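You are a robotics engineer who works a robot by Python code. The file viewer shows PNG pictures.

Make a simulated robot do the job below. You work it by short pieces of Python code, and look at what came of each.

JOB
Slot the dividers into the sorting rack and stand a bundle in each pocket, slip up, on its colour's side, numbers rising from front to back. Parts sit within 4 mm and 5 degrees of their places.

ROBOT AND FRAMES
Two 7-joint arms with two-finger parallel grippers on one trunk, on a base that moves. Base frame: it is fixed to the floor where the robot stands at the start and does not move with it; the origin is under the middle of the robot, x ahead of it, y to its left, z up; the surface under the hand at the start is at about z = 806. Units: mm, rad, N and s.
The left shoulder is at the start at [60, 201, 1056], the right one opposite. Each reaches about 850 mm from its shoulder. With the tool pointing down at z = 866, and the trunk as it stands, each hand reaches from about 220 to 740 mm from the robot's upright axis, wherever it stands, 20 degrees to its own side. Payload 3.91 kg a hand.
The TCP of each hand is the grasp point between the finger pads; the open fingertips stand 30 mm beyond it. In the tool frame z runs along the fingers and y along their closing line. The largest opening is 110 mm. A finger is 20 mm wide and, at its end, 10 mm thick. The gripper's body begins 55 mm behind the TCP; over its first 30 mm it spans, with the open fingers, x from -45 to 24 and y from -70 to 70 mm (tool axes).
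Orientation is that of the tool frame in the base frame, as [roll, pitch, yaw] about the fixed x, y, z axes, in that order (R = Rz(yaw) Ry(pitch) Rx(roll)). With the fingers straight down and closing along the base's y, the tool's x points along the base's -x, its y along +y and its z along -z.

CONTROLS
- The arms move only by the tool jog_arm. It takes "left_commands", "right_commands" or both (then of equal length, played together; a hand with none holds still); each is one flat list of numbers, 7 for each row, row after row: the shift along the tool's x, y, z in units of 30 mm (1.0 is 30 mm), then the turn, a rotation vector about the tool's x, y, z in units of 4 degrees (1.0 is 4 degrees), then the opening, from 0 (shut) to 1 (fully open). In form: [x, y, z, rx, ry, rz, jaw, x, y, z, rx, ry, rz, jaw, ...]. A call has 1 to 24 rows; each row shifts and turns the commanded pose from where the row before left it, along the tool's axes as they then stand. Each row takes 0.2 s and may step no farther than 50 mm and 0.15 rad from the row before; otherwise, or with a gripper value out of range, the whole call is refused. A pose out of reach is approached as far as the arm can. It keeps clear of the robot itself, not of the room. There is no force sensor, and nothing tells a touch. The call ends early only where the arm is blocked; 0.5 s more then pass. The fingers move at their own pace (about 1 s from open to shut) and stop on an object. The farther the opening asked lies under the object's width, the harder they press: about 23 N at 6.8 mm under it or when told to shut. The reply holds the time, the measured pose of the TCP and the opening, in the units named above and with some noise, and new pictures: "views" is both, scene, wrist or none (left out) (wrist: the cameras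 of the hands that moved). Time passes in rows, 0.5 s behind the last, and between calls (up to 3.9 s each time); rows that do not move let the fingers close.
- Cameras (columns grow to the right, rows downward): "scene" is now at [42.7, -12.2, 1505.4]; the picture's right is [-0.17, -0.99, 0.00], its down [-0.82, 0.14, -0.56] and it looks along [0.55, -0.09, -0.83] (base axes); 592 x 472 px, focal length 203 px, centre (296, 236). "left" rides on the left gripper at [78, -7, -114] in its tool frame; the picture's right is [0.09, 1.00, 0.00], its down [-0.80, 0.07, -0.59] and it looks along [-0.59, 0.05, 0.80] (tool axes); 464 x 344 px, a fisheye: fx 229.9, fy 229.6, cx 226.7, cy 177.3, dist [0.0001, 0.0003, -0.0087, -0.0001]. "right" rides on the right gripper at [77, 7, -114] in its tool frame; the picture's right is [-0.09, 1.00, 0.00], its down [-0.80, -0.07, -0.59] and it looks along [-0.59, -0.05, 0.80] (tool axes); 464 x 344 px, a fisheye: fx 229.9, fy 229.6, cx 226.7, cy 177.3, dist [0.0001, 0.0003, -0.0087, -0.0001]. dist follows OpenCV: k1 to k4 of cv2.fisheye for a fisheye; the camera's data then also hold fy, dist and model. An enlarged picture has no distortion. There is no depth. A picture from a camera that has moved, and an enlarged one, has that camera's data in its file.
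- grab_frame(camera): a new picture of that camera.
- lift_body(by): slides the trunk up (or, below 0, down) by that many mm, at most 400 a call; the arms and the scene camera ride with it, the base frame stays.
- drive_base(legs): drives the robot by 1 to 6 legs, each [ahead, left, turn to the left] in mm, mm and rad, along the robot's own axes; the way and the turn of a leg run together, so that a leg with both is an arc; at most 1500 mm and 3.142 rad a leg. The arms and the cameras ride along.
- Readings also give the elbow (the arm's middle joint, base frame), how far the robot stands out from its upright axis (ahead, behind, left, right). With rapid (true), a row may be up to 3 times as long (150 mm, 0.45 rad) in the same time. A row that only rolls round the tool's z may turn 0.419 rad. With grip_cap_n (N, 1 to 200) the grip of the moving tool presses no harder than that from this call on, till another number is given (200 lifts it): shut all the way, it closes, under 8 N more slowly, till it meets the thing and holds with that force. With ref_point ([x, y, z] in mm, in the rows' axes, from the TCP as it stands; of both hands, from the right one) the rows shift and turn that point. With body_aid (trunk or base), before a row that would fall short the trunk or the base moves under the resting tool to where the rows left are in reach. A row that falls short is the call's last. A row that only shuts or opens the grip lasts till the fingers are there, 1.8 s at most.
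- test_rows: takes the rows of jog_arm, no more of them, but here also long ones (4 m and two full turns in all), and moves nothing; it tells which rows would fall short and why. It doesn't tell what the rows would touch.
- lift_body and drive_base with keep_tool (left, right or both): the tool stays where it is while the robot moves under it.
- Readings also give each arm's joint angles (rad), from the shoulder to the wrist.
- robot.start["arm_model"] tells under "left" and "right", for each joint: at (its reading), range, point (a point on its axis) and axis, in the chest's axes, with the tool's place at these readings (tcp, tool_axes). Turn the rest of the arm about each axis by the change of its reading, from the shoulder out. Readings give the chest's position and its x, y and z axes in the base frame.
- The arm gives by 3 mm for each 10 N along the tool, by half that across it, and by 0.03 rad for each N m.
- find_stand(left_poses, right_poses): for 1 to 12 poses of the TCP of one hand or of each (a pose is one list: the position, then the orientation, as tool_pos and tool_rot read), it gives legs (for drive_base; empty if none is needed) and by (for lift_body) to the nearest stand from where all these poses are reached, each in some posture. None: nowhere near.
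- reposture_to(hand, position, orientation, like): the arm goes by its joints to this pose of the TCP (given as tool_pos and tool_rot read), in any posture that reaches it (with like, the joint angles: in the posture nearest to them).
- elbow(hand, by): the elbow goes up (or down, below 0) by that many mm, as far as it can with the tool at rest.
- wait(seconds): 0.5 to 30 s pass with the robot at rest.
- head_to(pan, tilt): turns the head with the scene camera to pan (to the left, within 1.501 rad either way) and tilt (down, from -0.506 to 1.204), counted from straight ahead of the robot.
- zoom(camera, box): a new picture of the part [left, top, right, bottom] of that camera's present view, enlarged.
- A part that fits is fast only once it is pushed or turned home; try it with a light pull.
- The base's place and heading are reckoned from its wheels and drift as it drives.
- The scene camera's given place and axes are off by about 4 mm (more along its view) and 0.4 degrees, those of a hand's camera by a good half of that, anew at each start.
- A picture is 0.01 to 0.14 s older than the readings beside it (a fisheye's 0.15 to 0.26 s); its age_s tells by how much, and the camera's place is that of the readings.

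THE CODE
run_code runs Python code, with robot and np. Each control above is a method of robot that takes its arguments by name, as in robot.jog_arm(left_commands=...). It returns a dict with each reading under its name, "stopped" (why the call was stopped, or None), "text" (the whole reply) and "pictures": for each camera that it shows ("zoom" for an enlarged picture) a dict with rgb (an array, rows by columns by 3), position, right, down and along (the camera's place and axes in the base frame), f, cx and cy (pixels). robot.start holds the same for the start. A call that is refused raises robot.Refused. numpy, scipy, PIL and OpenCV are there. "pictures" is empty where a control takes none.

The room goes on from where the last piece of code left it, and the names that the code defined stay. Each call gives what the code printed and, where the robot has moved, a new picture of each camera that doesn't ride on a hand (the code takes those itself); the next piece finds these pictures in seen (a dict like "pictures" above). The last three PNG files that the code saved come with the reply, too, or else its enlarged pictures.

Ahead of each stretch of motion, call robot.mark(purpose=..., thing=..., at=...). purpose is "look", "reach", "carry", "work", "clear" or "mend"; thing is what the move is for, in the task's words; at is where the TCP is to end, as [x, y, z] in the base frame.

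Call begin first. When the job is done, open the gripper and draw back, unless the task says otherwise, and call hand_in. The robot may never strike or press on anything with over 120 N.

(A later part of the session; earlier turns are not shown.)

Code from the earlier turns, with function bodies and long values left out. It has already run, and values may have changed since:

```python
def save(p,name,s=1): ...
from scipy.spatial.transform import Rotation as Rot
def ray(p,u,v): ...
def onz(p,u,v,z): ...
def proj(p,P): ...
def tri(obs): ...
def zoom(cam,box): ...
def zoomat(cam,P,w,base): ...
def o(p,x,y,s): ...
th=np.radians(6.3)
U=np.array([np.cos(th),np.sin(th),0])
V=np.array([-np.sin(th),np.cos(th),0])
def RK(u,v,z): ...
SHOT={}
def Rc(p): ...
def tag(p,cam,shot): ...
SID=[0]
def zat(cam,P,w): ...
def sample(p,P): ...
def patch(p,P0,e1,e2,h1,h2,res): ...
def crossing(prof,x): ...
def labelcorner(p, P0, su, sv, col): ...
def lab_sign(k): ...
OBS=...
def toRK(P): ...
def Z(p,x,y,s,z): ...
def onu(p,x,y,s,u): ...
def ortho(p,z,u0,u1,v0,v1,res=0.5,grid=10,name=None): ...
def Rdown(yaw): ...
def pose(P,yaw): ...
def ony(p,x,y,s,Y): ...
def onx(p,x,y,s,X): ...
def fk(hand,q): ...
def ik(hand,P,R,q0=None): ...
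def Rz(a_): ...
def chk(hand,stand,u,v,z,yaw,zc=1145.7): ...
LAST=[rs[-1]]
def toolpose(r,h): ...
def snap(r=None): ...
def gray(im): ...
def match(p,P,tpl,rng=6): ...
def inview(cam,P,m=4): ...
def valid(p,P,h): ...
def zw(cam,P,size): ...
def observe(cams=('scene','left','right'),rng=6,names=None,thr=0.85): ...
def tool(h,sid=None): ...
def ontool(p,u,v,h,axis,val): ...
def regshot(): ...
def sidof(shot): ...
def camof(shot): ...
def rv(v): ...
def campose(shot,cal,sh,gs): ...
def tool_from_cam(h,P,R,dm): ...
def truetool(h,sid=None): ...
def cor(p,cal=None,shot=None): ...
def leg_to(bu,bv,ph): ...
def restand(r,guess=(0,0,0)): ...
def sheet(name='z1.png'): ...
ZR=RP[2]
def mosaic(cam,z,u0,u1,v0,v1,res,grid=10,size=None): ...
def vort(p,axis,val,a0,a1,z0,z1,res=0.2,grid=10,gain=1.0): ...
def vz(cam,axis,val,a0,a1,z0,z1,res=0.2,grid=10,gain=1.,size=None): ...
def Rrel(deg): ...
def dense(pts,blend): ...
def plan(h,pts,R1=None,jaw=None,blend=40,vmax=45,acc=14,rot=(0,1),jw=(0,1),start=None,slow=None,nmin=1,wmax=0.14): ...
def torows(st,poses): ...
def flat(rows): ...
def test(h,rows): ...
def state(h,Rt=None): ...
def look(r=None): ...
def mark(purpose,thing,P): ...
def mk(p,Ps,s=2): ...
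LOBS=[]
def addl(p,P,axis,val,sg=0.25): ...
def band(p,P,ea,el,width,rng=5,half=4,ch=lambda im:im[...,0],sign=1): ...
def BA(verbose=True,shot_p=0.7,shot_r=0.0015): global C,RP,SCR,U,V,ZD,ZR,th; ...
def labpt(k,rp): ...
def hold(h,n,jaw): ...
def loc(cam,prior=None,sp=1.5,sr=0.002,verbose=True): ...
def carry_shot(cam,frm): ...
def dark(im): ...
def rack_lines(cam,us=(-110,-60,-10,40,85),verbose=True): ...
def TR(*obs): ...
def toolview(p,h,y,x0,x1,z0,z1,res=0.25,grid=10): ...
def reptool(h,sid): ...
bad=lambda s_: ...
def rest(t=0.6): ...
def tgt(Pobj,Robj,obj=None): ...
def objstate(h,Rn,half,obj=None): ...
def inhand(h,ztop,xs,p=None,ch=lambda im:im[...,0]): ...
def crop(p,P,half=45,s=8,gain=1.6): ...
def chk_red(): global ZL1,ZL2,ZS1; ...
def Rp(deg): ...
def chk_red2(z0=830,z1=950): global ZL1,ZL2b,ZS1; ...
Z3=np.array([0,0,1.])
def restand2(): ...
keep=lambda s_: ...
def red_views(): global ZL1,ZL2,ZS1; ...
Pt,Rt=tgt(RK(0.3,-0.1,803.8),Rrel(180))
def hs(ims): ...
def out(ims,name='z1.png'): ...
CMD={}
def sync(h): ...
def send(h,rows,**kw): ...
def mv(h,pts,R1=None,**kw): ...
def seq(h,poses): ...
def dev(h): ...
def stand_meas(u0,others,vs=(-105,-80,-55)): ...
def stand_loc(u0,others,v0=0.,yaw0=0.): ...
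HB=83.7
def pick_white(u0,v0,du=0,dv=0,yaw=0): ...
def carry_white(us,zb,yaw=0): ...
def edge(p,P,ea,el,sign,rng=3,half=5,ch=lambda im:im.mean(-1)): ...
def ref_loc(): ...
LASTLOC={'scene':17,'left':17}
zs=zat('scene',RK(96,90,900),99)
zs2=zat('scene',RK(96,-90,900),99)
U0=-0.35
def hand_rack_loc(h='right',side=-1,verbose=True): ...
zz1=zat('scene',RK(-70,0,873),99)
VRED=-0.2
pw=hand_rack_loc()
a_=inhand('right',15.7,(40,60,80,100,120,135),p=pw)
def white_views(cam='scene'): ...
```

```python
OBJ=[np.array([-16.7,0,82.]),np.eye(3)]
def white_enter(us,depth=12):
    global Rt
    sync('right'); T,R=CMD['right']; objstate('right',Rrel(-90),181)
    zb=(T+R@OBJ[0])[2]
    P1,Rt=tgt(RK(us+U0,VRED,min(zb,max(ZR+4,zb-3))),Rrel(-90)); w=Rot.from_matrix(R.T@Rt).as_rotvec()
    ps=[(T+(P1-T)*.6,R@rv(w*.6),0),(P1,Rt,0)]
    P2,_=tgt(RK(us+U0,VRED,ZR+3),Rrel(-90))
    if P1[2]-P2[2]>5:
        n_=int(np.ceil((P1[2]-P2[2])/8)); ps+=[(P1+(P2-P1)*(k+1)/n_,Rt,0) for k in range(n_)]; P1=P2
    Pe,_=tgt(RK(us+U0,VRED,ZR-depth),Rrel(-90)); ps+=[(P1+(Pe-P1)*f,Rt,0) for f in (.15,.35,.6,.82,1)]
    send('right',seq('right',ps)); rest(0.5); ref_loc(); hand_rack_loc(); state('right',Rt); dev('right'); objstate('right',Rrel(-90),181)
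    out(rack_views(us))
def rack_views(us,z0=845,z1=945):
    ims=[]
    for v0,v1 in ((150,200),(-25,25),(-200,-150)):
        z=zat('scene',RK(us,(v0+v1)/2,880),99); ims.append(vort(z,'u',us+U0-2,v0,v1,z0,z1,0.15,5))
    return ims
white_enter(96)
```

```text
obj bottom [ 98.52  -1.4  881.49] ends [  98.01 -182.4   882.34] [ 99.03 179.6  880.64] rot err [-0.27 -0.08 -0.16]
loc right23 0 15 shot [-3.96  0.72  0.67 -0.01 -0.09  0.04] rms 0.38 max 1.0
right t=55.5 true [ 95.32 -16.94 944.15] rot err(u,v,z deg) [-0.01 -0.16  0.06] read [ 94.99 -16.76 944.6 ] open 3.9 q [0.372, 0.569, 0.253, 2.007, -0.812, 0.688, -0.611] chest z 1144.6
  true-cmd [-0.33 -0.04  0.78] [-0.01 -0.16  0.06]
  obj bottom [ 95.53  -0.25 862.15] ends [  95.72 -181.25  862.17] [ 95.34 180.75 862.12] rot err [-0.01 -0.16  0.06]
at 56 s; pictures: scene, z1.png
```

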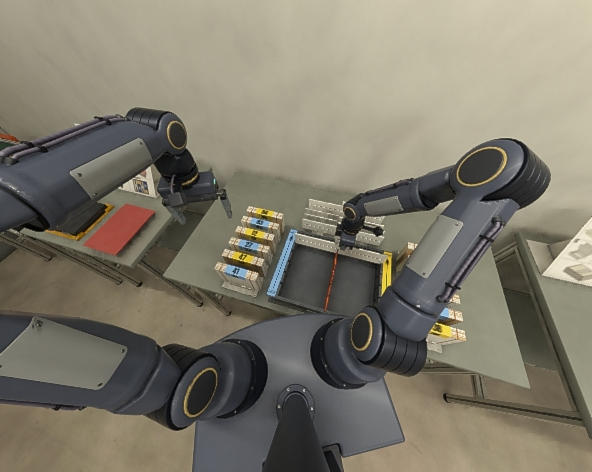

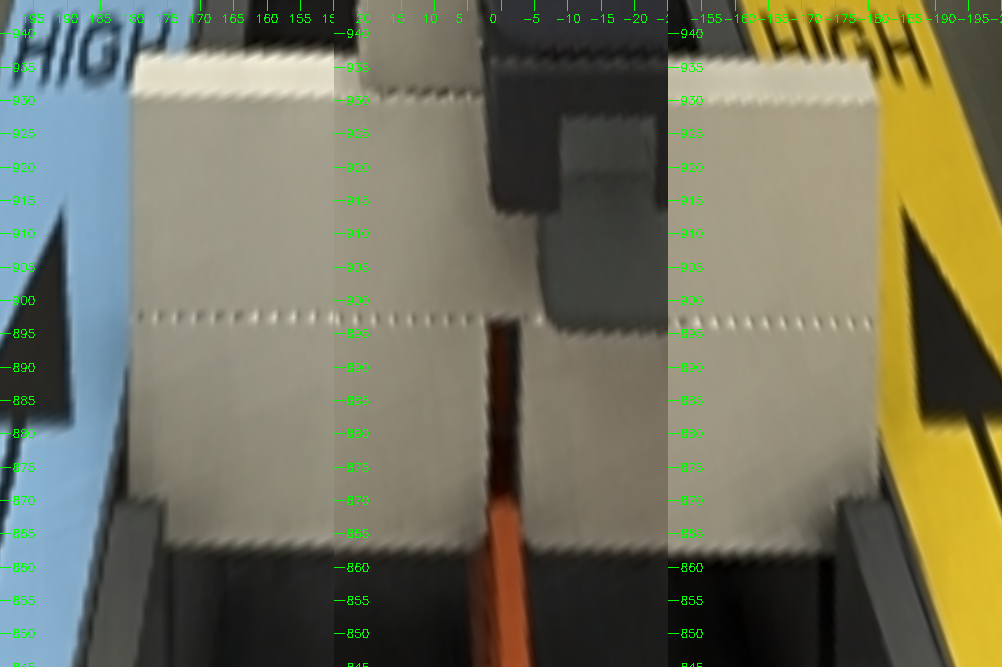

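```python
def white_seat(us):
    P,R=CMD['right']; zb=(P+R@OBJ[0])[2]
    rows=mv('right',[P-Z3*(zb-802.8)],vmax=12,acc=5)
    send('right',rows); rest(0.5); hand_rack_loc(verbose=False); state('right',Rt); dev('right'); objstate('right',Rrel(-90),181)
    carry_shot('scene',SID[0]-1); out(rack_views(us,795,895))
white_seat(96)
```

```text
right t=58.0 true [ 96.3  -16.88 886.18] rot err(u,v,z deg) [ 0.04 -0.05  0.08] read [ 95.27 -16.09 886.4 ] open 3.9 q [0.34, 0.724, 0.147, 1.988, -0.939, 0.55, -0.51] chest z 1144.6
  true-cmd [0.65 0.02 1.38] [ 0.04 -0.05  0.08]
  obj bottom [ 96.34  -0.12 804.2 ] ends [  96.59 -181.12  804.06] [ 96.09 180.88 804.33] rot err [ 0.04 -0.05  0.08]
at 58 s; pictures: scene, z1.png
```

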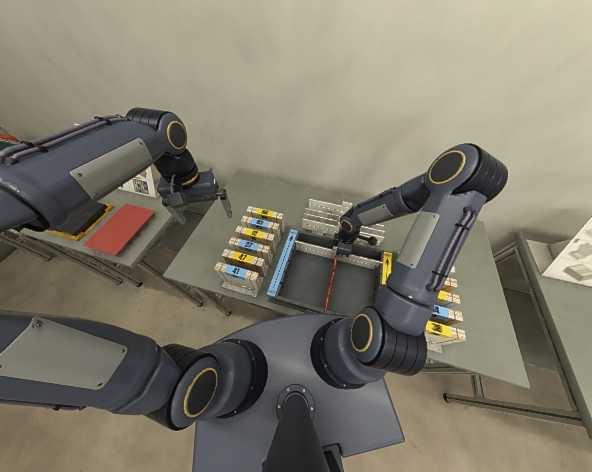

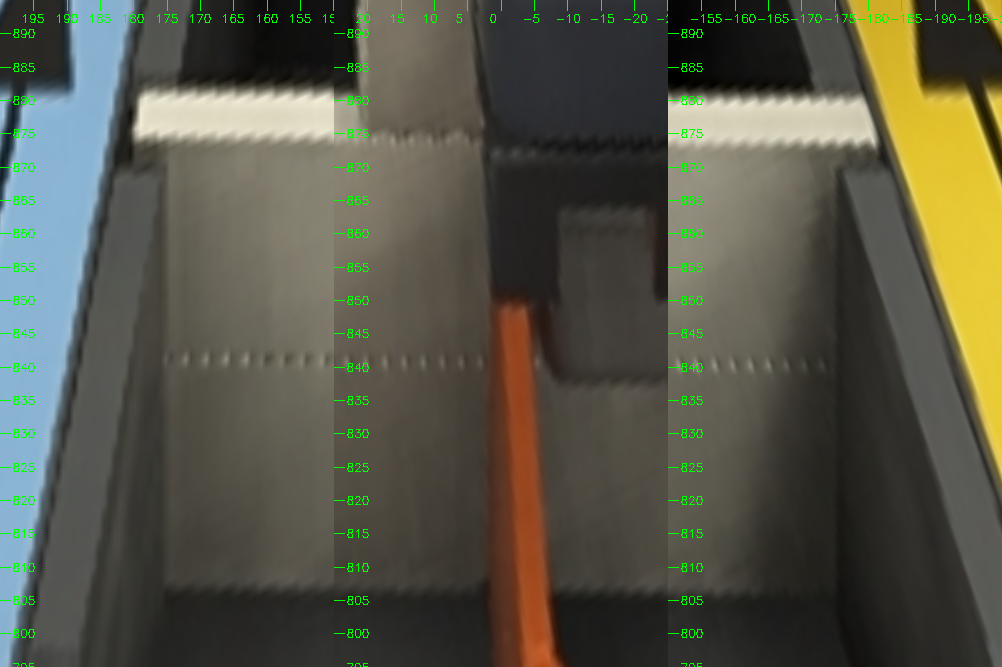

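```python
def release_and_reach(u0,v0=0,bias=(1.5,-1),yaw=0):
    P,R=CMD['right']; g=toRK(P)
    mark('clear','white cross divider',P+Z3*60); send('right',hold('right',1,18/110))
    mark('reach','white cross divider',RK(u0,v0-16,888))
    ut,vt=u0+bias[0],v0-16+bias[1]
    rows=mv('right',[RK(g[0],g[1],975),RK(ut,vt,975),RK(ut,vt,945)],Rrel(-90+yaw),blend=[(35,60),(70,25)],slow=[(0,20,20)],rot=(.3,.8))
    print(len(rows),test('right',rows)); send('right',rows); rest(0.5)
release_and_reach(349)
c_,im=stand_loc(349,[253,221]); state('right',Rrel(-90)); dev('right'); out([im])
ref_loc(); out(rack_views(96,795,895),'z2.png')
```

```text
11 every row is in reach
tab -2.55 41.93 0.4
right t=62.6 true [353.82 -15.72 943.64] rot err(u,v,z deg) [ 0.09 -0.2   0.21] read [350.79 -14.97 945.1 ] open 18.6 q [0.391, 1.103, 0.321, 0.78, -0.658, 1.251, -1.171] chest z 1144.3
  true-cmd [ 3.32  1.28 -1.36] [ 0.09 -0.2   0.21]
at 63 s; pictures: scene, z1.png, z2.png
```

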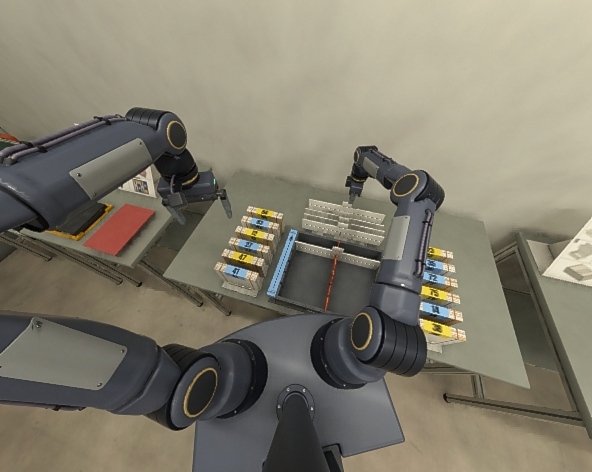

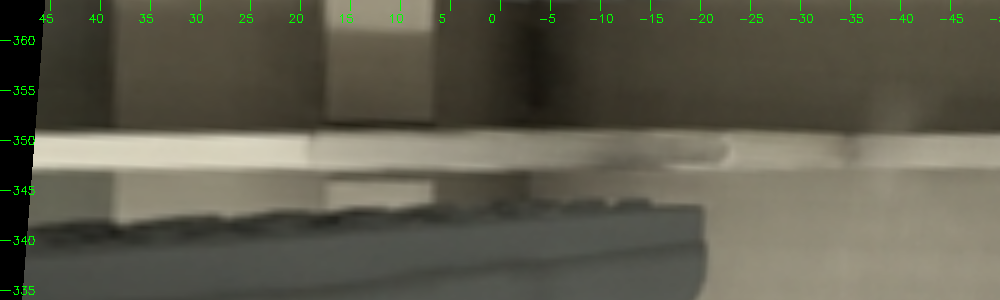

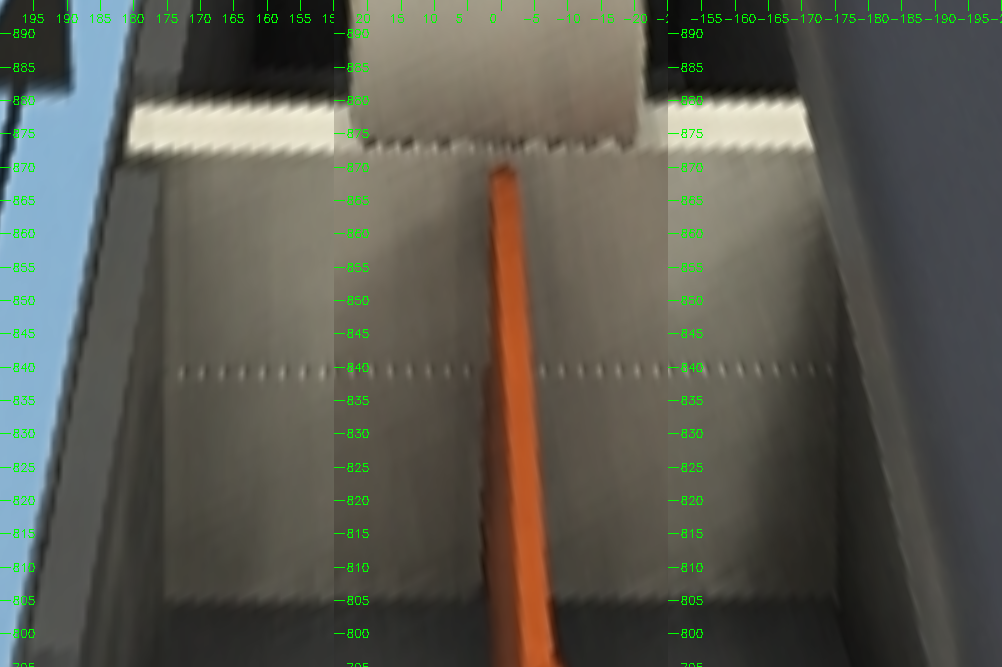

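```python
sync('right')
r=pick_white(349,0,dv=-2.0)
P,R=CMD['right']; CMD['right']=(P+V*2.0,R)
carry_white(48,901)
def white_meas():
    ref_loc(); pw=hand_rack_loc(); state('right',Rrel(-90)); dev('right'); out(white_views()+white_views('left')[1:])
white_meas()
```

```text
grip 3.7 64.4
13 every row is in reach
loc right26 0 17 shot [-2.06 -0.6  -1.04  0.02  0.03 -0.01] rms 0.28 max 0.7
right t=68.0 true [ 44.74 -18.99 988.27] rot err(u,v,z deg) [ 0.18 -0.08  0.17] read [ 42.71 -17.69 988.9 ] open 3.6 q [0.347, 0.382, 0.312, 2.166, -0.73, 0.73, -0.593] chest z 1145.2
  true-cmd [-3.26 -2.99  3.57] [ 0.18 -0.08  0.17]
at 68 s; pictures: scene, z1.png
```

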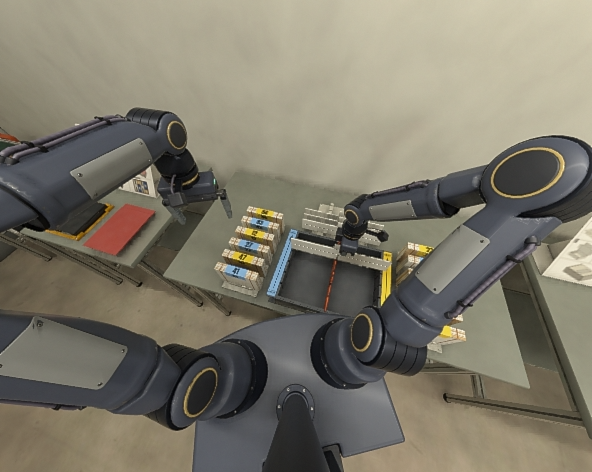

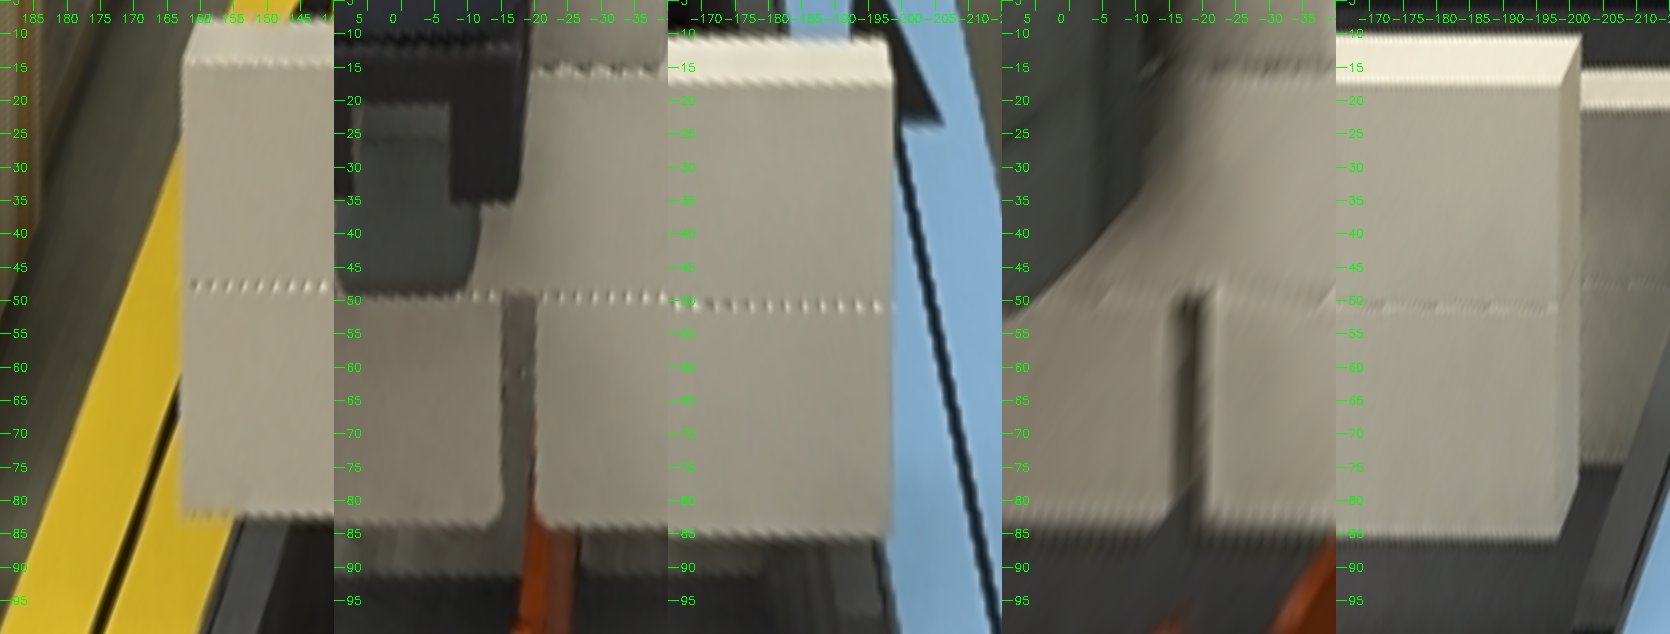

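```python
OBJ=[np.array([-17.5,0,84.]),rv([0,np.radians(0.54),0])]
white_enter(48)
```

```text
obj bottom [ 44.81  -1.23 904.33] ends [  45.35 -182.23  905.48] [ 44.27 179.77 903.18] rot err [-0.36 -0.08  0.17]
loc right27 0 18 shot [-2.05 -0.39 -0.98  0.01 -0.01  0.05] rms 0.46 max 1.0
right t=70.9 true [ 47.63 -17.51 945.46] rot err(u,v,z deg) [-0.19  0.12 -0.14] read [ 45.36 -16.59 944.6 ] open 3.6 q [0.349, 0.511, 0.257, 2.166, -0.874, 0.621, -0.478] chest z 1145.5
  true-cmd [-0.02  0.98  0.26] [-0.19  0.12 -0.14]
  obj bottom [ 47.5    0.5  861.57] ends [  47.04 -180.5   862.17] [ 47.95 181.5  860.97] rot err [-0.19  0.12 -0.14]
at 71 s; pictures: scene, z1.png
```

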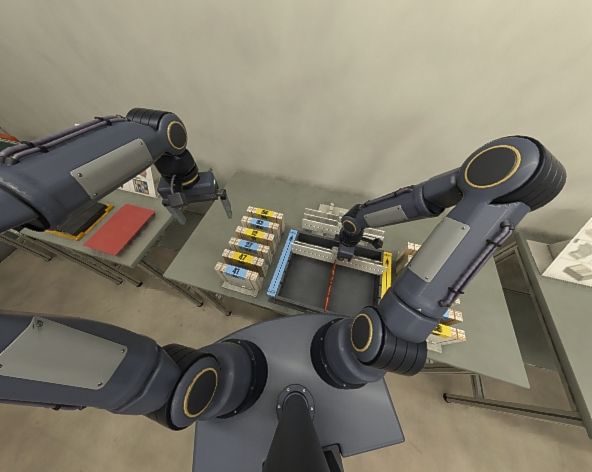

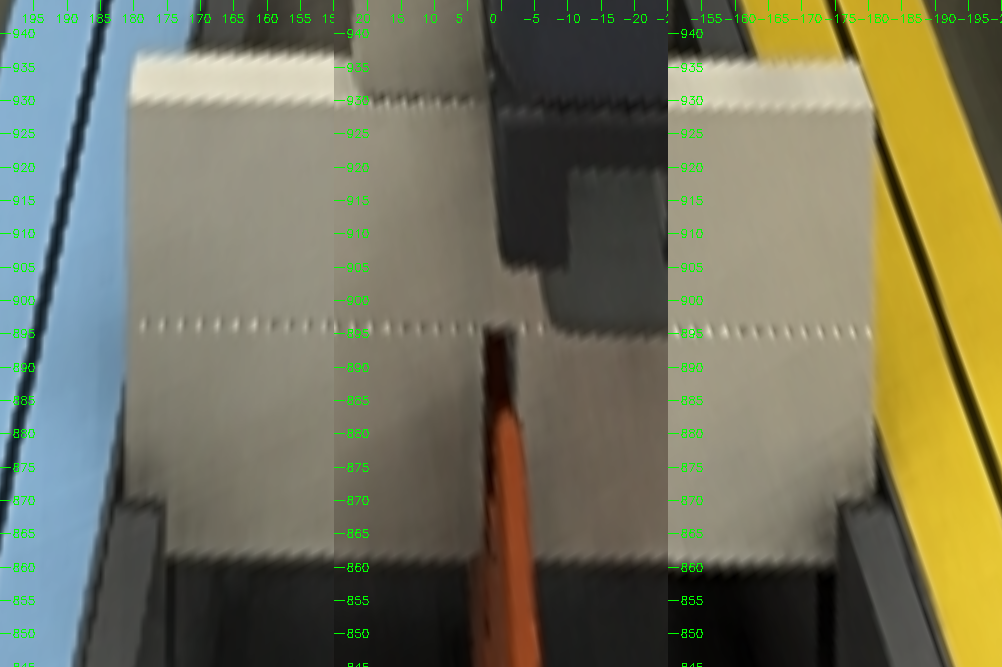

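```python
white_seat(48)
```

```text
right t=73.1 true [ 47.28 -17.61 888.11] rot err(u,v,z deg) [-0.33  0.05 -0.21] read [ 46.06 -16.68 888.2 ] open 3.6 q [0.284, 0.682, 0.108, 2.152, -1.072, 0.464, -0.309] chest z 1145.6
  true-cmd [-0.37  0.88  1.48] [-0.33  0.05 -0.21]
  obj bottom [ 47.27   0.19 804.17] ends [  46.6  -180.8   805.23] [ 47.95 181.19 803.12] rot err [-0.33  0.05 -0.21]
at 73 s; pictures: scene, z1.png
```

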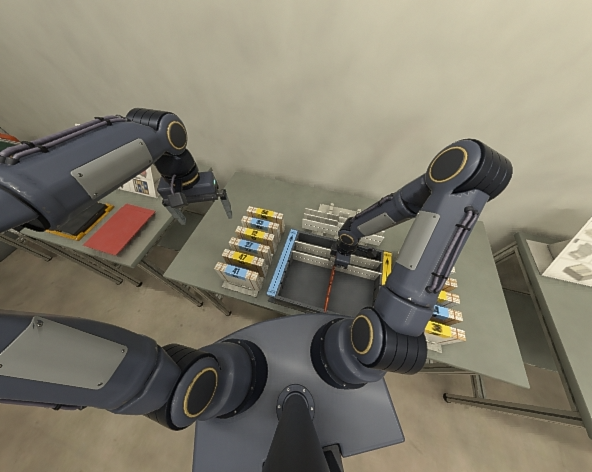

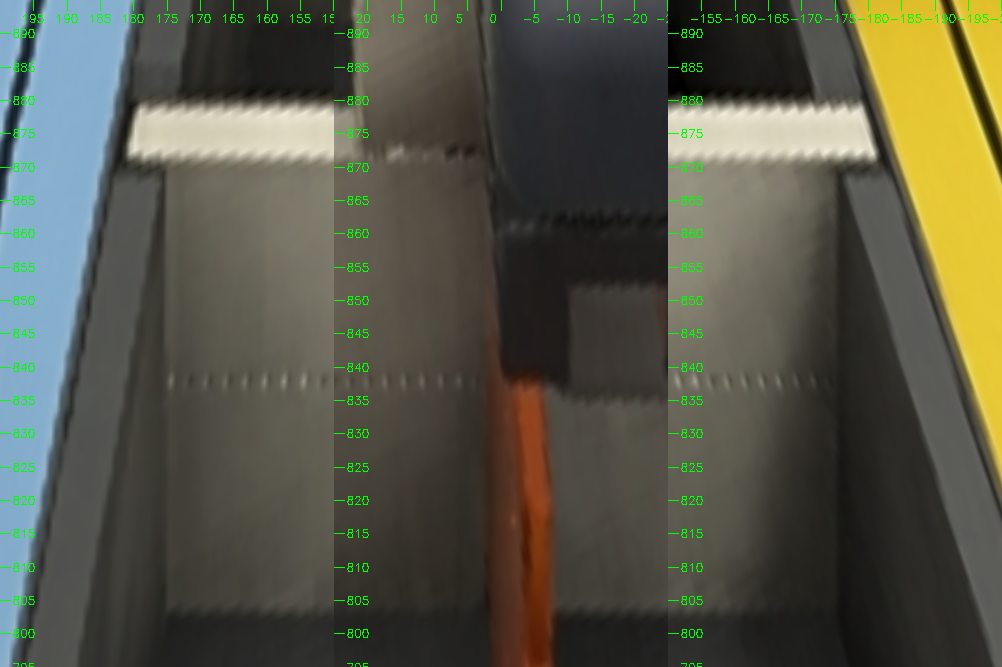

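```python
release_and_reach(285,3.4,bias=(0,0),yaw=-0.37)
c_,im=stand_loc(284.9,[253,221],v0=3.4,yaw0=-0.37); state('right',Rrel(-90.37)); dev('right'); out([im])
```

```text
10 every row is in reach
tab -2.16 41.91 0.2
right t=77.0 true [286.45 -12.19 940.91] rot err(u,v,z deg) [-0.1   0.13 -0.28] read [284.72 -11.64 943.4 ] open 17.7 q [0.424, 0.922, 0.325, 1.201, -0.695, 1.073, -0.988] chest z 1145.4
  true-cmd [ 1.45  0.41 -4.09] [-0.1   0.13 -0.28]
at 77 s; pictures: scene, z1.png
```

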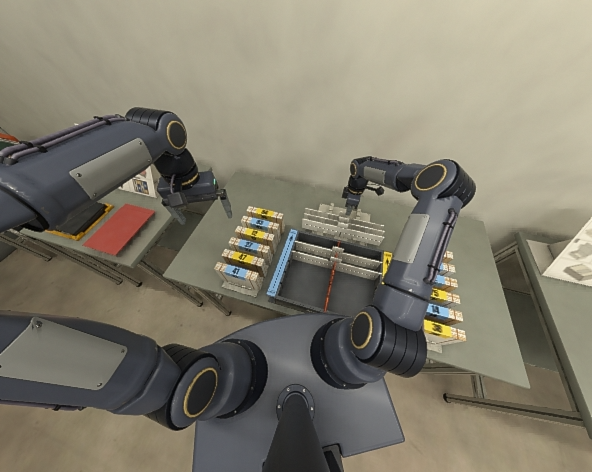

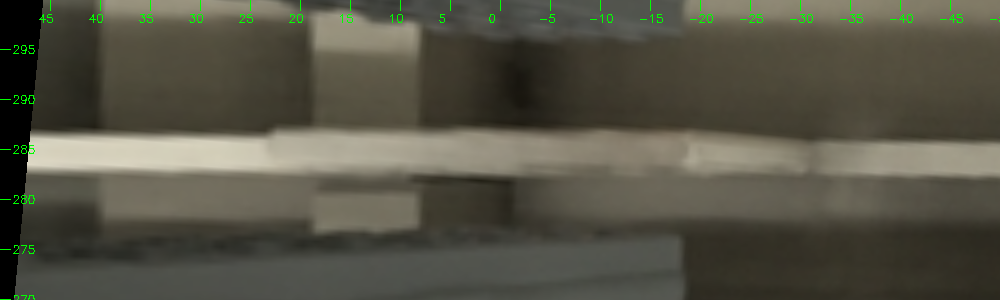

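```python
sync('right'); P,R=CMD['right']; CMD['right']=(P+V*1.4+Z3*1.5,R)
r=pick_white(284.9,3.4,yaw=-0.37)
P,R=CMD['right']
carry_white(1.5,901)
white_meas()
```

```text
grip 3.7 78.8
13 every row is in reach
loc right30 0 19 shot [-2.48 -1.08 -1.08  0.01  0.04 -0.01] rms 0.20 max 0.6
right t=82.4 true [ -0.36 -18.73 985.99] rot err(u,v,z deg) [-0.19  0.22 -0.16] read [ -0.09 -17.73 985.9 ] open 3.6 q [0.314, 0.328, 0.332, 2.307, -0.77, 0.682, -0.466] chest z 1144.6
  true-cmd [-1.86 -2.73  1.29] [-0.19  0.22 -0.16]
at 82 s; pictures: scene, z1.png
```

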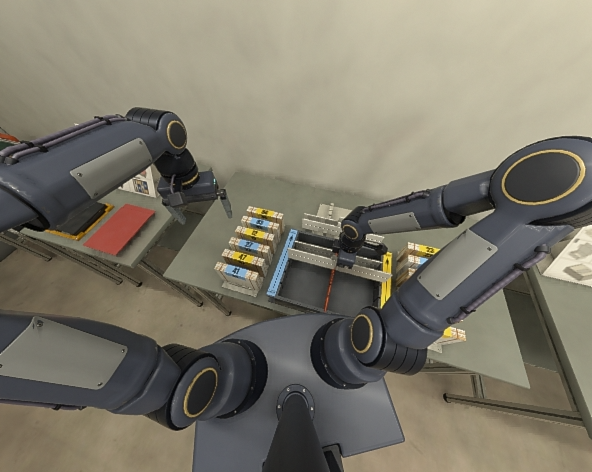

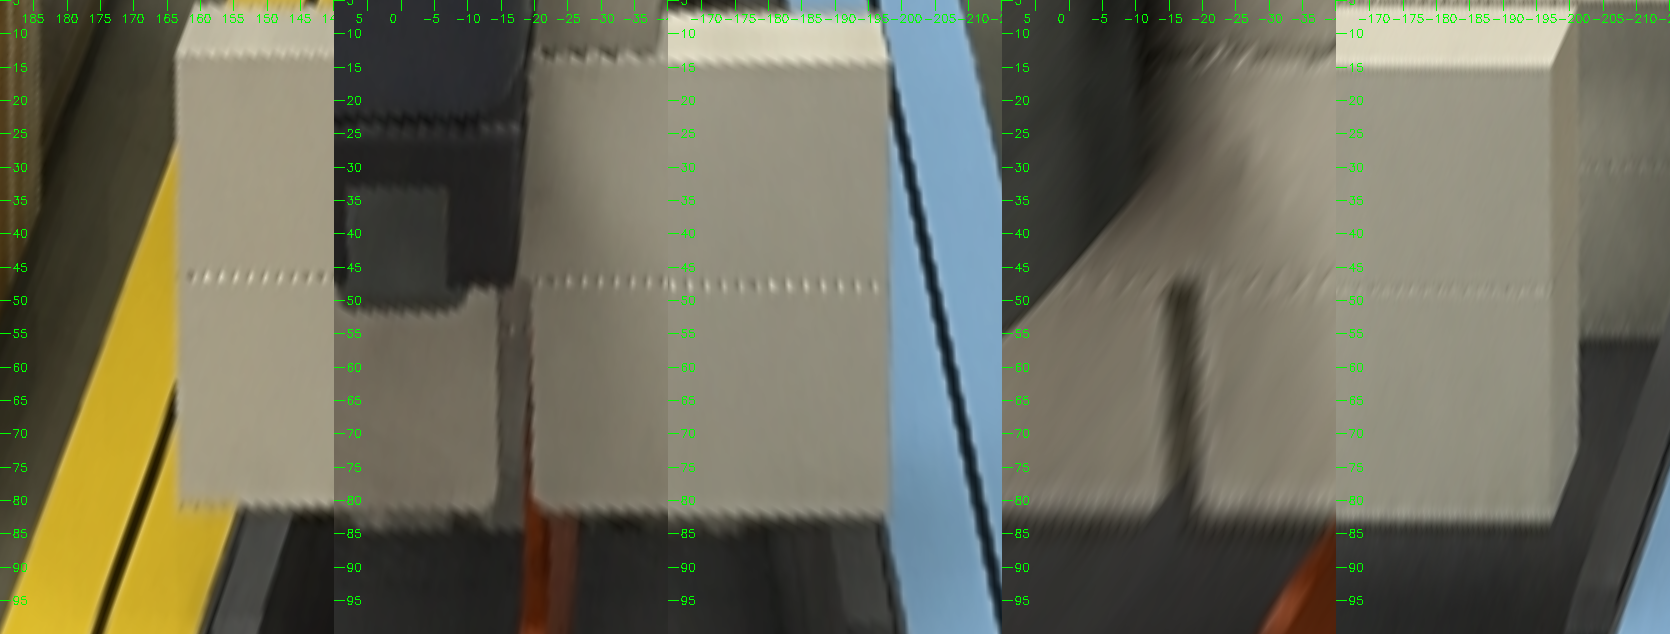

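```python
OBJ=[np.array([-16.9,0,81.9]),rv([0,np.radians(0.27),0])]
white_enter(0)
```

```text
obj bottom [ -0.62  -2.1  904.04] ends [  -1.13 -183.1   905.49] [ -0.11 178.89 902.58] rot err [-0.46  0.22 -0.16]
loc right31 0 17 shot [-1.72 -0.85 -1.12  0.01  0.03 -0.07] rms 0.53 max 1.6
right t=85.4 true [ -0.23 -16.39 943.35] rot err(u,v,z deg) [ 0.17 -0.13  0.15] read [ -1.48 -15.05 943.8 ] open 3.6 q [0.293, 0.475, 0.25, 2.323, -0.991, 0.552, -0.284] chest z 1146.1
  true-cmd [0.12 1.09 0.16] [ 0.17 -0.13  0.15]
  obj bottom [ -0.09   1.14 861.58] ends [   0.39 -179.86  861.05] [ -0.56 182.13 862.11] rot err [ 0.17 -0.13  0.15]
at 85 s; pictures: scene, z1.png
```

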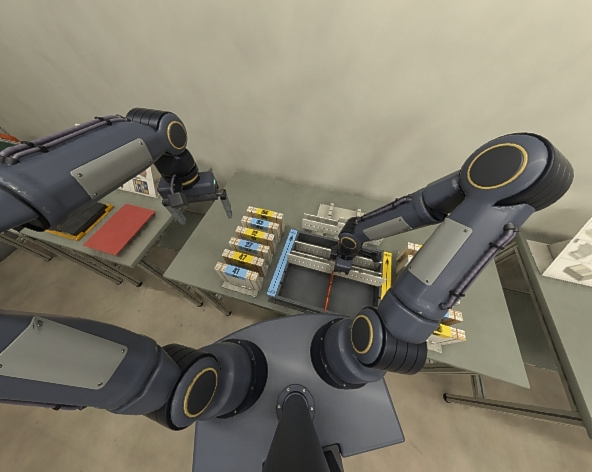

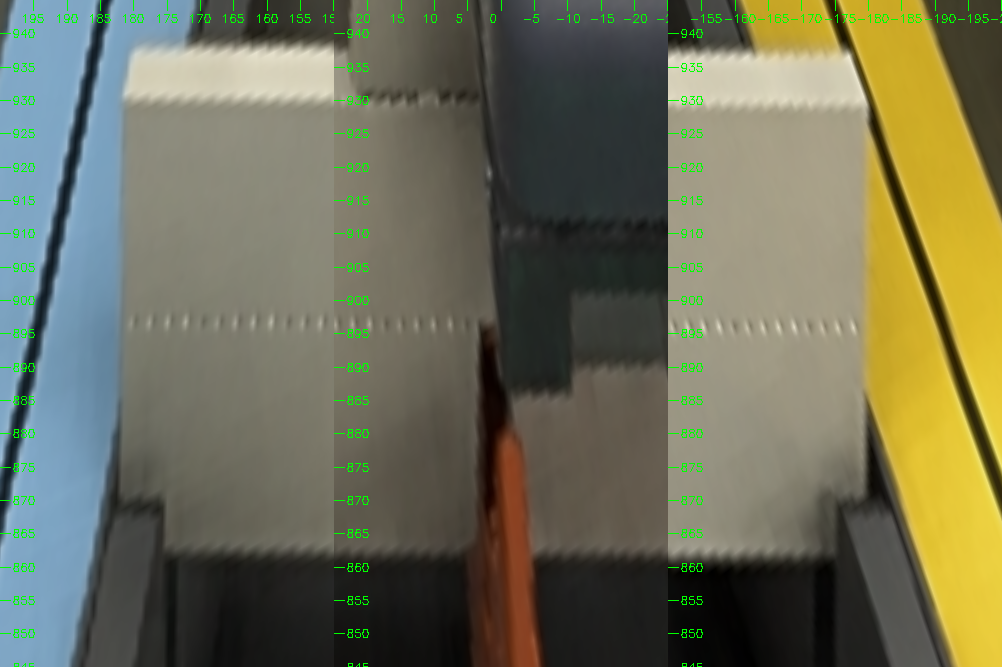

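```python
def white_seat(us,corr=0.8):
    P,R=CMD['right']; zb=(P+R@OBJ[0])[2]; T,Rr=truetool('right'); ov=toRK(T+Rr@OBJ[0])[1]; d=V*(VRED-ov)*corr
    rows=mv('right',[P+d-Z3*12,P+d-Z3*(zb-802.8)],vmax=12,acc=5,blend=4)
    send('right',rows); rest(0.5); hand_rack_loc(verbose=False); state('right',Rt); dev('right'); objstate('right',Rrel(-90),181)
    carry_shot('scene',SID[0]-1); out(rack_views(us,795,895))
white_seat(0)
```

```text
right t=87.5 true [ -1.64 -18.2  887.6 ] rot err(u,v,z deg) [-0.28 -0.05  0.1 ] read [ -3.03 -15.37 886.3 ] open 3.6 q [0.195, 0.675, 0.054, 2.302, -1.311, 0.391, 0.005] chest z 1146.1
  true-cmd [-1.29  0.35  2.98] [-0.28 -0.05  0.1 ]
  obj bottom [ -1.61  -1.31 805.7 ] ends [  -1.28 -182.31  806.57] [ -1.94 179.68 804.82] rot err [-0.28 -0.05  0.1 ]
at 87 s; pictures: scene, z1.png
```

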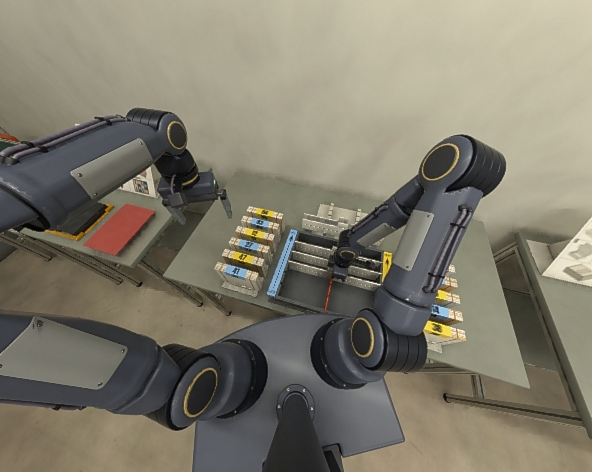

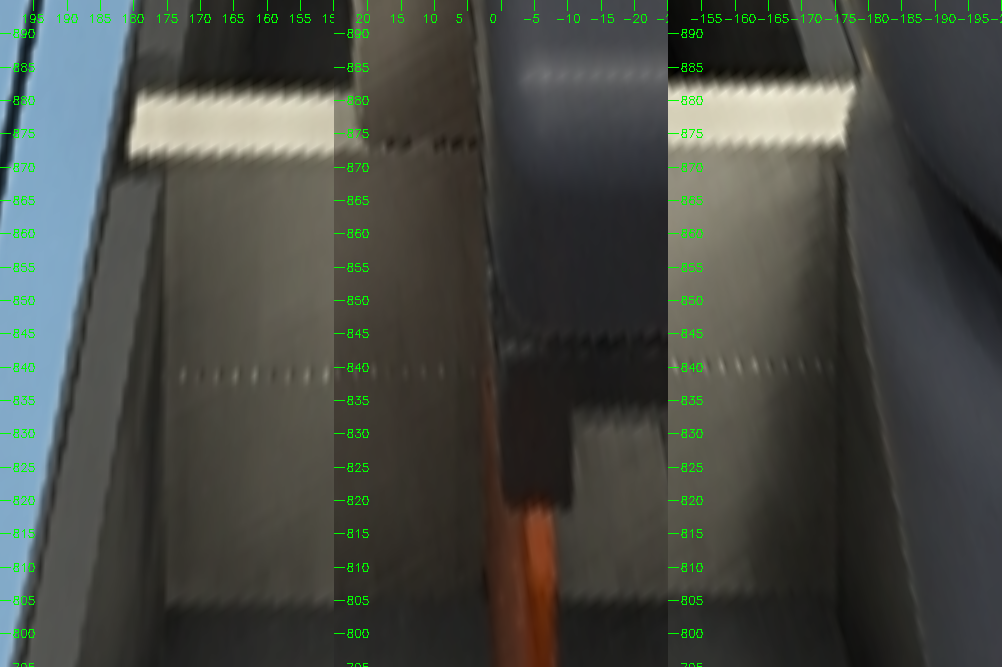

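```python
P,R=CMD['right']; g=toRK(P)
mark('clear','white cross divider',P+Z3*60); send('right',hold('right',1,18/110))
mark('reach','white cross divider',RK(253,-16,888))
rows=mv('right',[RK(g[0],g[1],980),RK(240,-16,980)],Rrel(-90),blend=[(40,70)],slow=[(0,20,20)])
print(len(rows),test('right',rows)); send('right',rows); rest(0.5); ref_loc(); out(rack_views(0,795,895))
print(leg_to(-403,0,0.))
for h,pts in (('right',[(253,-16,888),(253,-16,1003),(-96,-16,888),(-120,-88,925),(120,88,1060),(176,-340,1060)]),('left',[(-120,88,925),(120,-88,1060),(176,340,1060),(-114,340,925)])):
    for u,v,z in pts:
        q,e=chk(h,(-403,0,0.),u,v,z,-np.pi/2 if h=='right' else np.pi/2); print(h,u,v,z,q,round(e,1))
```

```text
10 every row is in reach
[-27.08198703949573, -38.263850686547954, -0.45557802613076054]
right 253 -16 888 [-0.19  1.51  0.26  0.53 -0.64  1.26 -1.11] 0.0
right 253 -16 1003 [-0.25  1.34  0.28  0.52 -0.61  1.45 -1.12] 0.0
right -96 -16 888 [-0.27  0.98  0.32  2.13 -1.23  0.61  0.13] 0.0
right -120 -88 925 [-0.1   0.75  0.35  2.35 -1.23  0.6   0.02] 0.0
right 120 88 1060 [-0.4   1.08  0.41  1.07 -0.66  1.34 -0.68] 0.0
right 176 -340 1060 [ 0.37  0.77  0.39  1.12 -0.64  1.31 -1.49] 0.0
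left -120 88 925 [-0.3   0.71  0.13  2.35 -1.08  0.46 -0.1 ] 0.0
left 120 -88 1060 [-0.47  1.05  0.25  1.06 -0.52  1.3  -0.74] 0.0
left 176 340 1060 [ 0.27  0.75  0.2   1.12 -0.5   1.27 -1.56] 0.0
left -114 340 925 [ 0.57  0.39  0.04  2.29 -0.88  0.42 -1.3 ] 0.0
at 91 s; pictures: scene, z1.png
```

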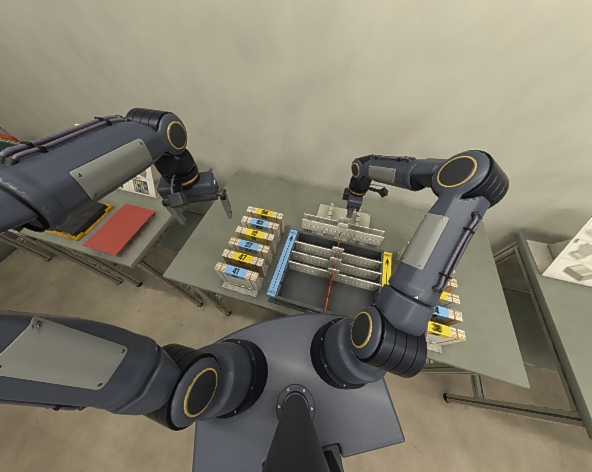

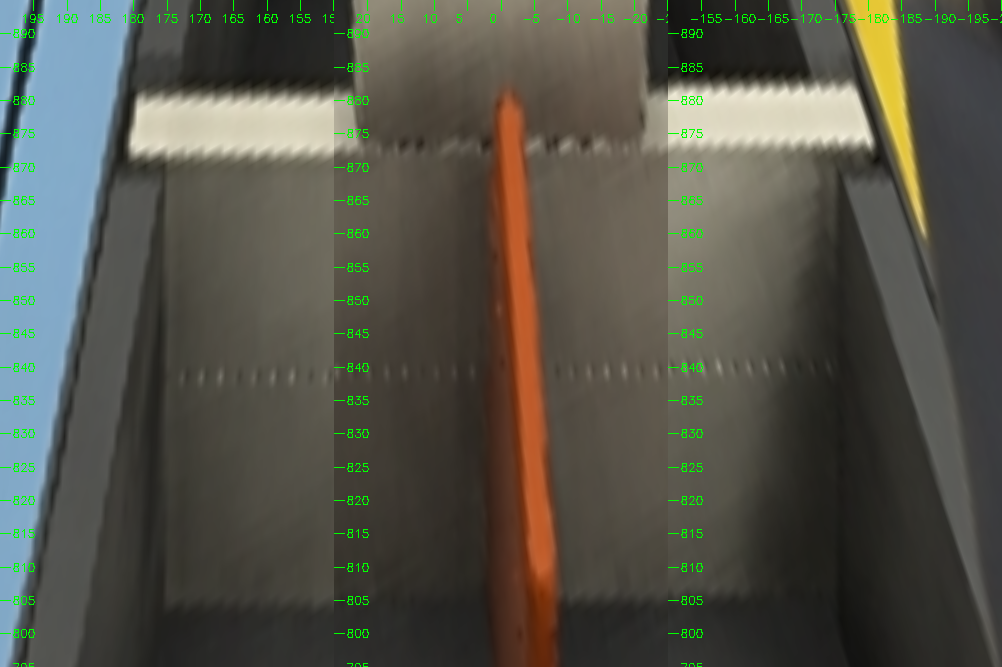

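```python
r=robot.drive_base(legs=[leg_to(-403,0,0.)],keep_tool='right'); print(r['stopped'],r['robot x, y, heading'],r['right_tool_pos'],r['right_joint angles'])
prev=SID[0]
restand2(); observe(cams=('scene','left'),rng=12)
keep=lambda s_: sidof(s_) in (0,1,2,3,7,17) or sidof(s_)>=SID[0]
OBS[:]=[o_ for o_ in OBS if keep(o_[1]['shot'])]; LOBS[:]=[l for l in LOBS if keep(l[0])]
BA(verbose=False,shot_p=1.0); rack_lines('left'); rack_lines('scene'); BA(shot_p=1.0); state('right',Rrel(-90))
LASTLOC.update(scene=SID[0],left=SID[0])
x,y,hd=LAST[0]['robot x, y, heading']; print('base',toRK(np.array([x,y,0])),np.degrees(hd-th)); state('left',Rrel(180))
sheet()
```

```text
None [51.8, -135.8, 0.125] [692.1, -64.7, 980.4] [-0.185, 1.318, 0.429, 0.674, -0.763, 1.381, -1.021]
scene: n41(2.1,-2.2) n47(2.0,-2.5) n27(2.0,-2.8) n12(2.0,-3.2) n83(2.0,-3.4) n54(1.9,-3.7) bH(1.3,-3.5) bL(1.2,-2.0) yH(-0.8,-3.3) yL(-0.7,-1.9)
left: n41(1.3,-2.3) n47(1.3,-2.7) n27(1.3,-3.0) n12(1.4,-3.4) n38(-2.6,-3.2) n14(-2.4,-3.5) n75(-2.3,-3.9) n72(-2.1,-4.2) n23(-2.0,-4.9) bH(0.7,-3.9) yH(-1.4,-4.3) yL(-1.6,-2.7)
left lines ['-110/1:0.0', '-60/1:0.0', '-10/1:0.1', '40/1:0.2', '85/1:0.1', '-110/-1:0.0', '-60/-1:0.1', '-10/-1:-0.1', '40/-1:-0.0', '85/-1:-0.1']
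scene lines ['-110/1:0.1', '-60/1:0.1', '-10/1:0.0', '40/1:0.0', '85/1:0.0', '-110/-1:0.0', '-60/-1:0.0', '-10/-1:0.0', '40/-1:0.0', '85/-1:0.0']
n 209 rms 0.23 line 0.15 (max 0.5) tool 0.48 worst [('d1_tr', 'scene0', [0.6, 1.4]), ('b_far_in', 'scene0', [-1.1, 0.1]), ('n47', 'left2', [-0.4, -0.8])]
  scene [-0.17  0.23 -4.81] [0.12 0.25 0.08]  shot [ 0.06  0.04 -0.18 -0.    0.    0.  ]
  left [-1.79  1.32  0.51] [-0.09  0.17  0.19] (array([-0.86, -1.64, -0.02]), array([-0.1 ,  0.19,  0.23])) shot [ 0.1   0.3   0.58 -0.    0.02  0.01]
  right [-0.85 -1.87 -0.37] [ 0.2  -0.23 -0.15] (array([ 1.24, -1.44,  0.36]), array([ 0.21, -0.31, -0.12])) shot [0. 0. 0. 0. 0. 0.]
  RP [452.55 -88.61 873.33   0.11 150.03 183.97 214.02] 6.480 GS {0: (array([-0.74,  1.56,  0.07]), array([ 0.14,  0.  , -0.01])), 1: (array([ 0.36, -2.07, -0.14]), array([-0.23,  0.  ,  0.03])), 2: (array([ 0.96, -2.61,  0.01]), array([-0.3 , -0.02, -0.01]))}
right t=96.1 true [240.45  -3.42 980.51] rot err(u,v,z deg) [-0.05 -0.06  0.9 ] read [240.91  -3.29 980.4 ] open 17.7 q [-0.185, 1.318, 0.429, 0.674, -0.764, 1.381, -1.021] chest z 1146.0
base [-403.52   -1.66    0.  ] 0.6820036442791233
left t=96.1 true [   8.56  167.61 1205.81] rot err(u,v,z deg) [-0.09  0.09  0.85] read [   8.41  167.54 1206.6 ] open 110.0 q [-0.379, 0.232, -0.035, 1.641, -0.326, 1.401, 0.421] chest z 1146.0
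at 96 s; pictures: scene, z1.png
```

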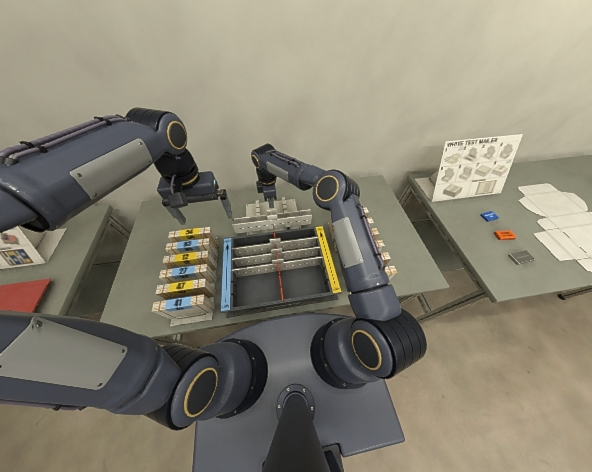

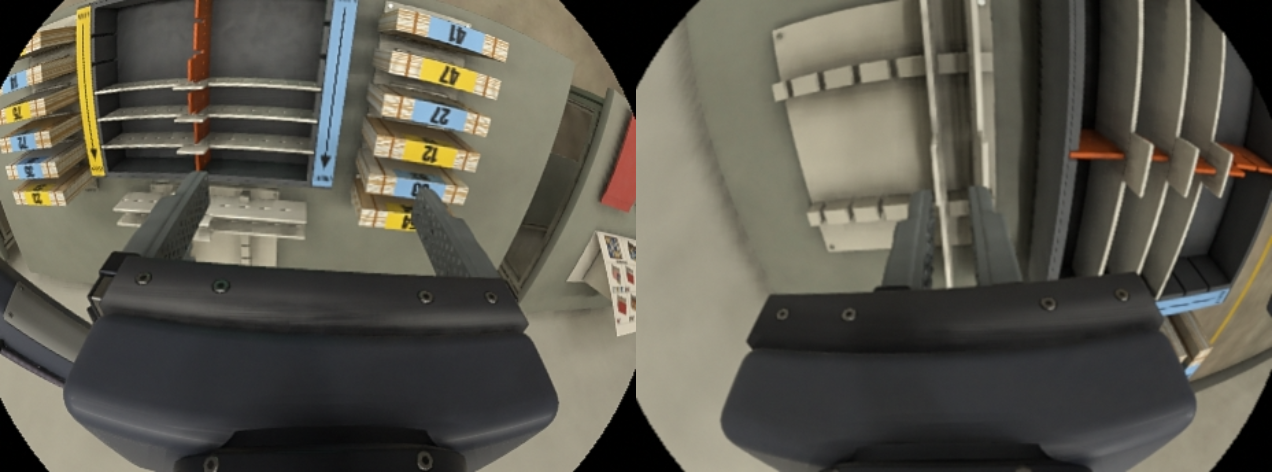

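```python
def add_red_line(h='right',us=(120,72)):
    pw=tag(zoom(h,[200,0,464,200]),h,SID[0]); o_=[]
    for u in us:
        P=RK(u,VRED,ZR-1.0)
        if not valid(pw,P,8): continue
        c_,w_,g_=band(pw,P,V,U,4,rng=4); o_.append(np.round([c_,w_,g_],2))
        if g_>1.5 and abs(w_-4)<0.7: addl(pw,P+V*c_,'v',VRED,0.35)
    for v in (-130,-90,-50):
        P=RK(143.45,v,ZR)
    print('red line',o_)
add_red_line(us=(130,115))
c_,im=stand_loc(253,[221]); state('right',Rrel(-90)); out([im])
```

```text
red line [array([1.27, 3.39, 3.8 ]), array([1.39, 3.92, 3.57])]
tab -0.01 42.76 3.4
right t=96.1 true [243.54  -3.99 978.44] rot err(u,v,z deg) [-0.05 -0.07  0.87] read [240.91  -3.29 980.4 ] open 17.7 q [-0.185, 1.318, 0.429, 0.674, -0.764, 1.381, -1.021] chest z 1146.0
at 96 s; pictures: z1.png
```

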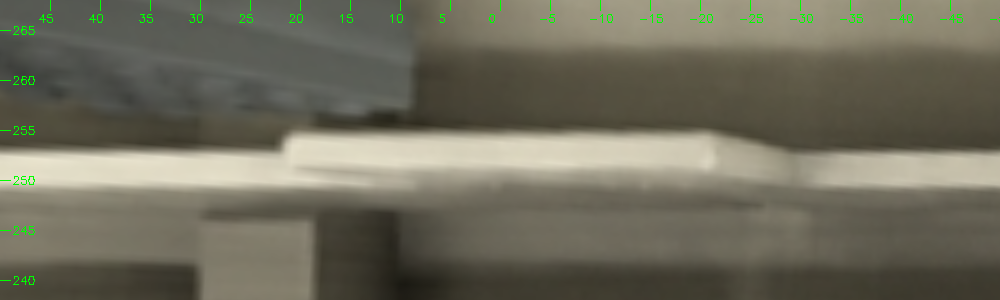

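```python
sync('right'); G=RK(253,-16,888.5)
rows=mv('right',[G+Z3*75,G],Rrel(-90),blend=[(15,22)],vmax=25,acc=10,rot=(0,.4))+hold('right',1,0)
r=send('right',rows); print('grip',r['right_opening'],toRK(np.array(r['right_tool_pos'])))
carry_white(-47,901)
white_meas()
```

```text
grip 3.8 [250.22 -15.32 890.3 ]
13 every row is in reach
loc right35 0 19 shot [-2.81 -1.09 -0.83  0.01 -0.03  0.04] rms 0.30 max 0.7
right t=103.3 true [-47.51 -18.47 988.41] rot err(u,v,z deg) [-0.17  0.26 -0.16] read [-48.24 -18.46 987.4 ] open 3.8 q [-0.211, 0.726, 0.438, 2.016, -0.808, 0.852, -0.311] chest z 1146.6
  true-cmd [-0.51 -2.47  3.71] [-0.17  0.26 -0.16]
at 103 s; pictures: scene, z1.png
```

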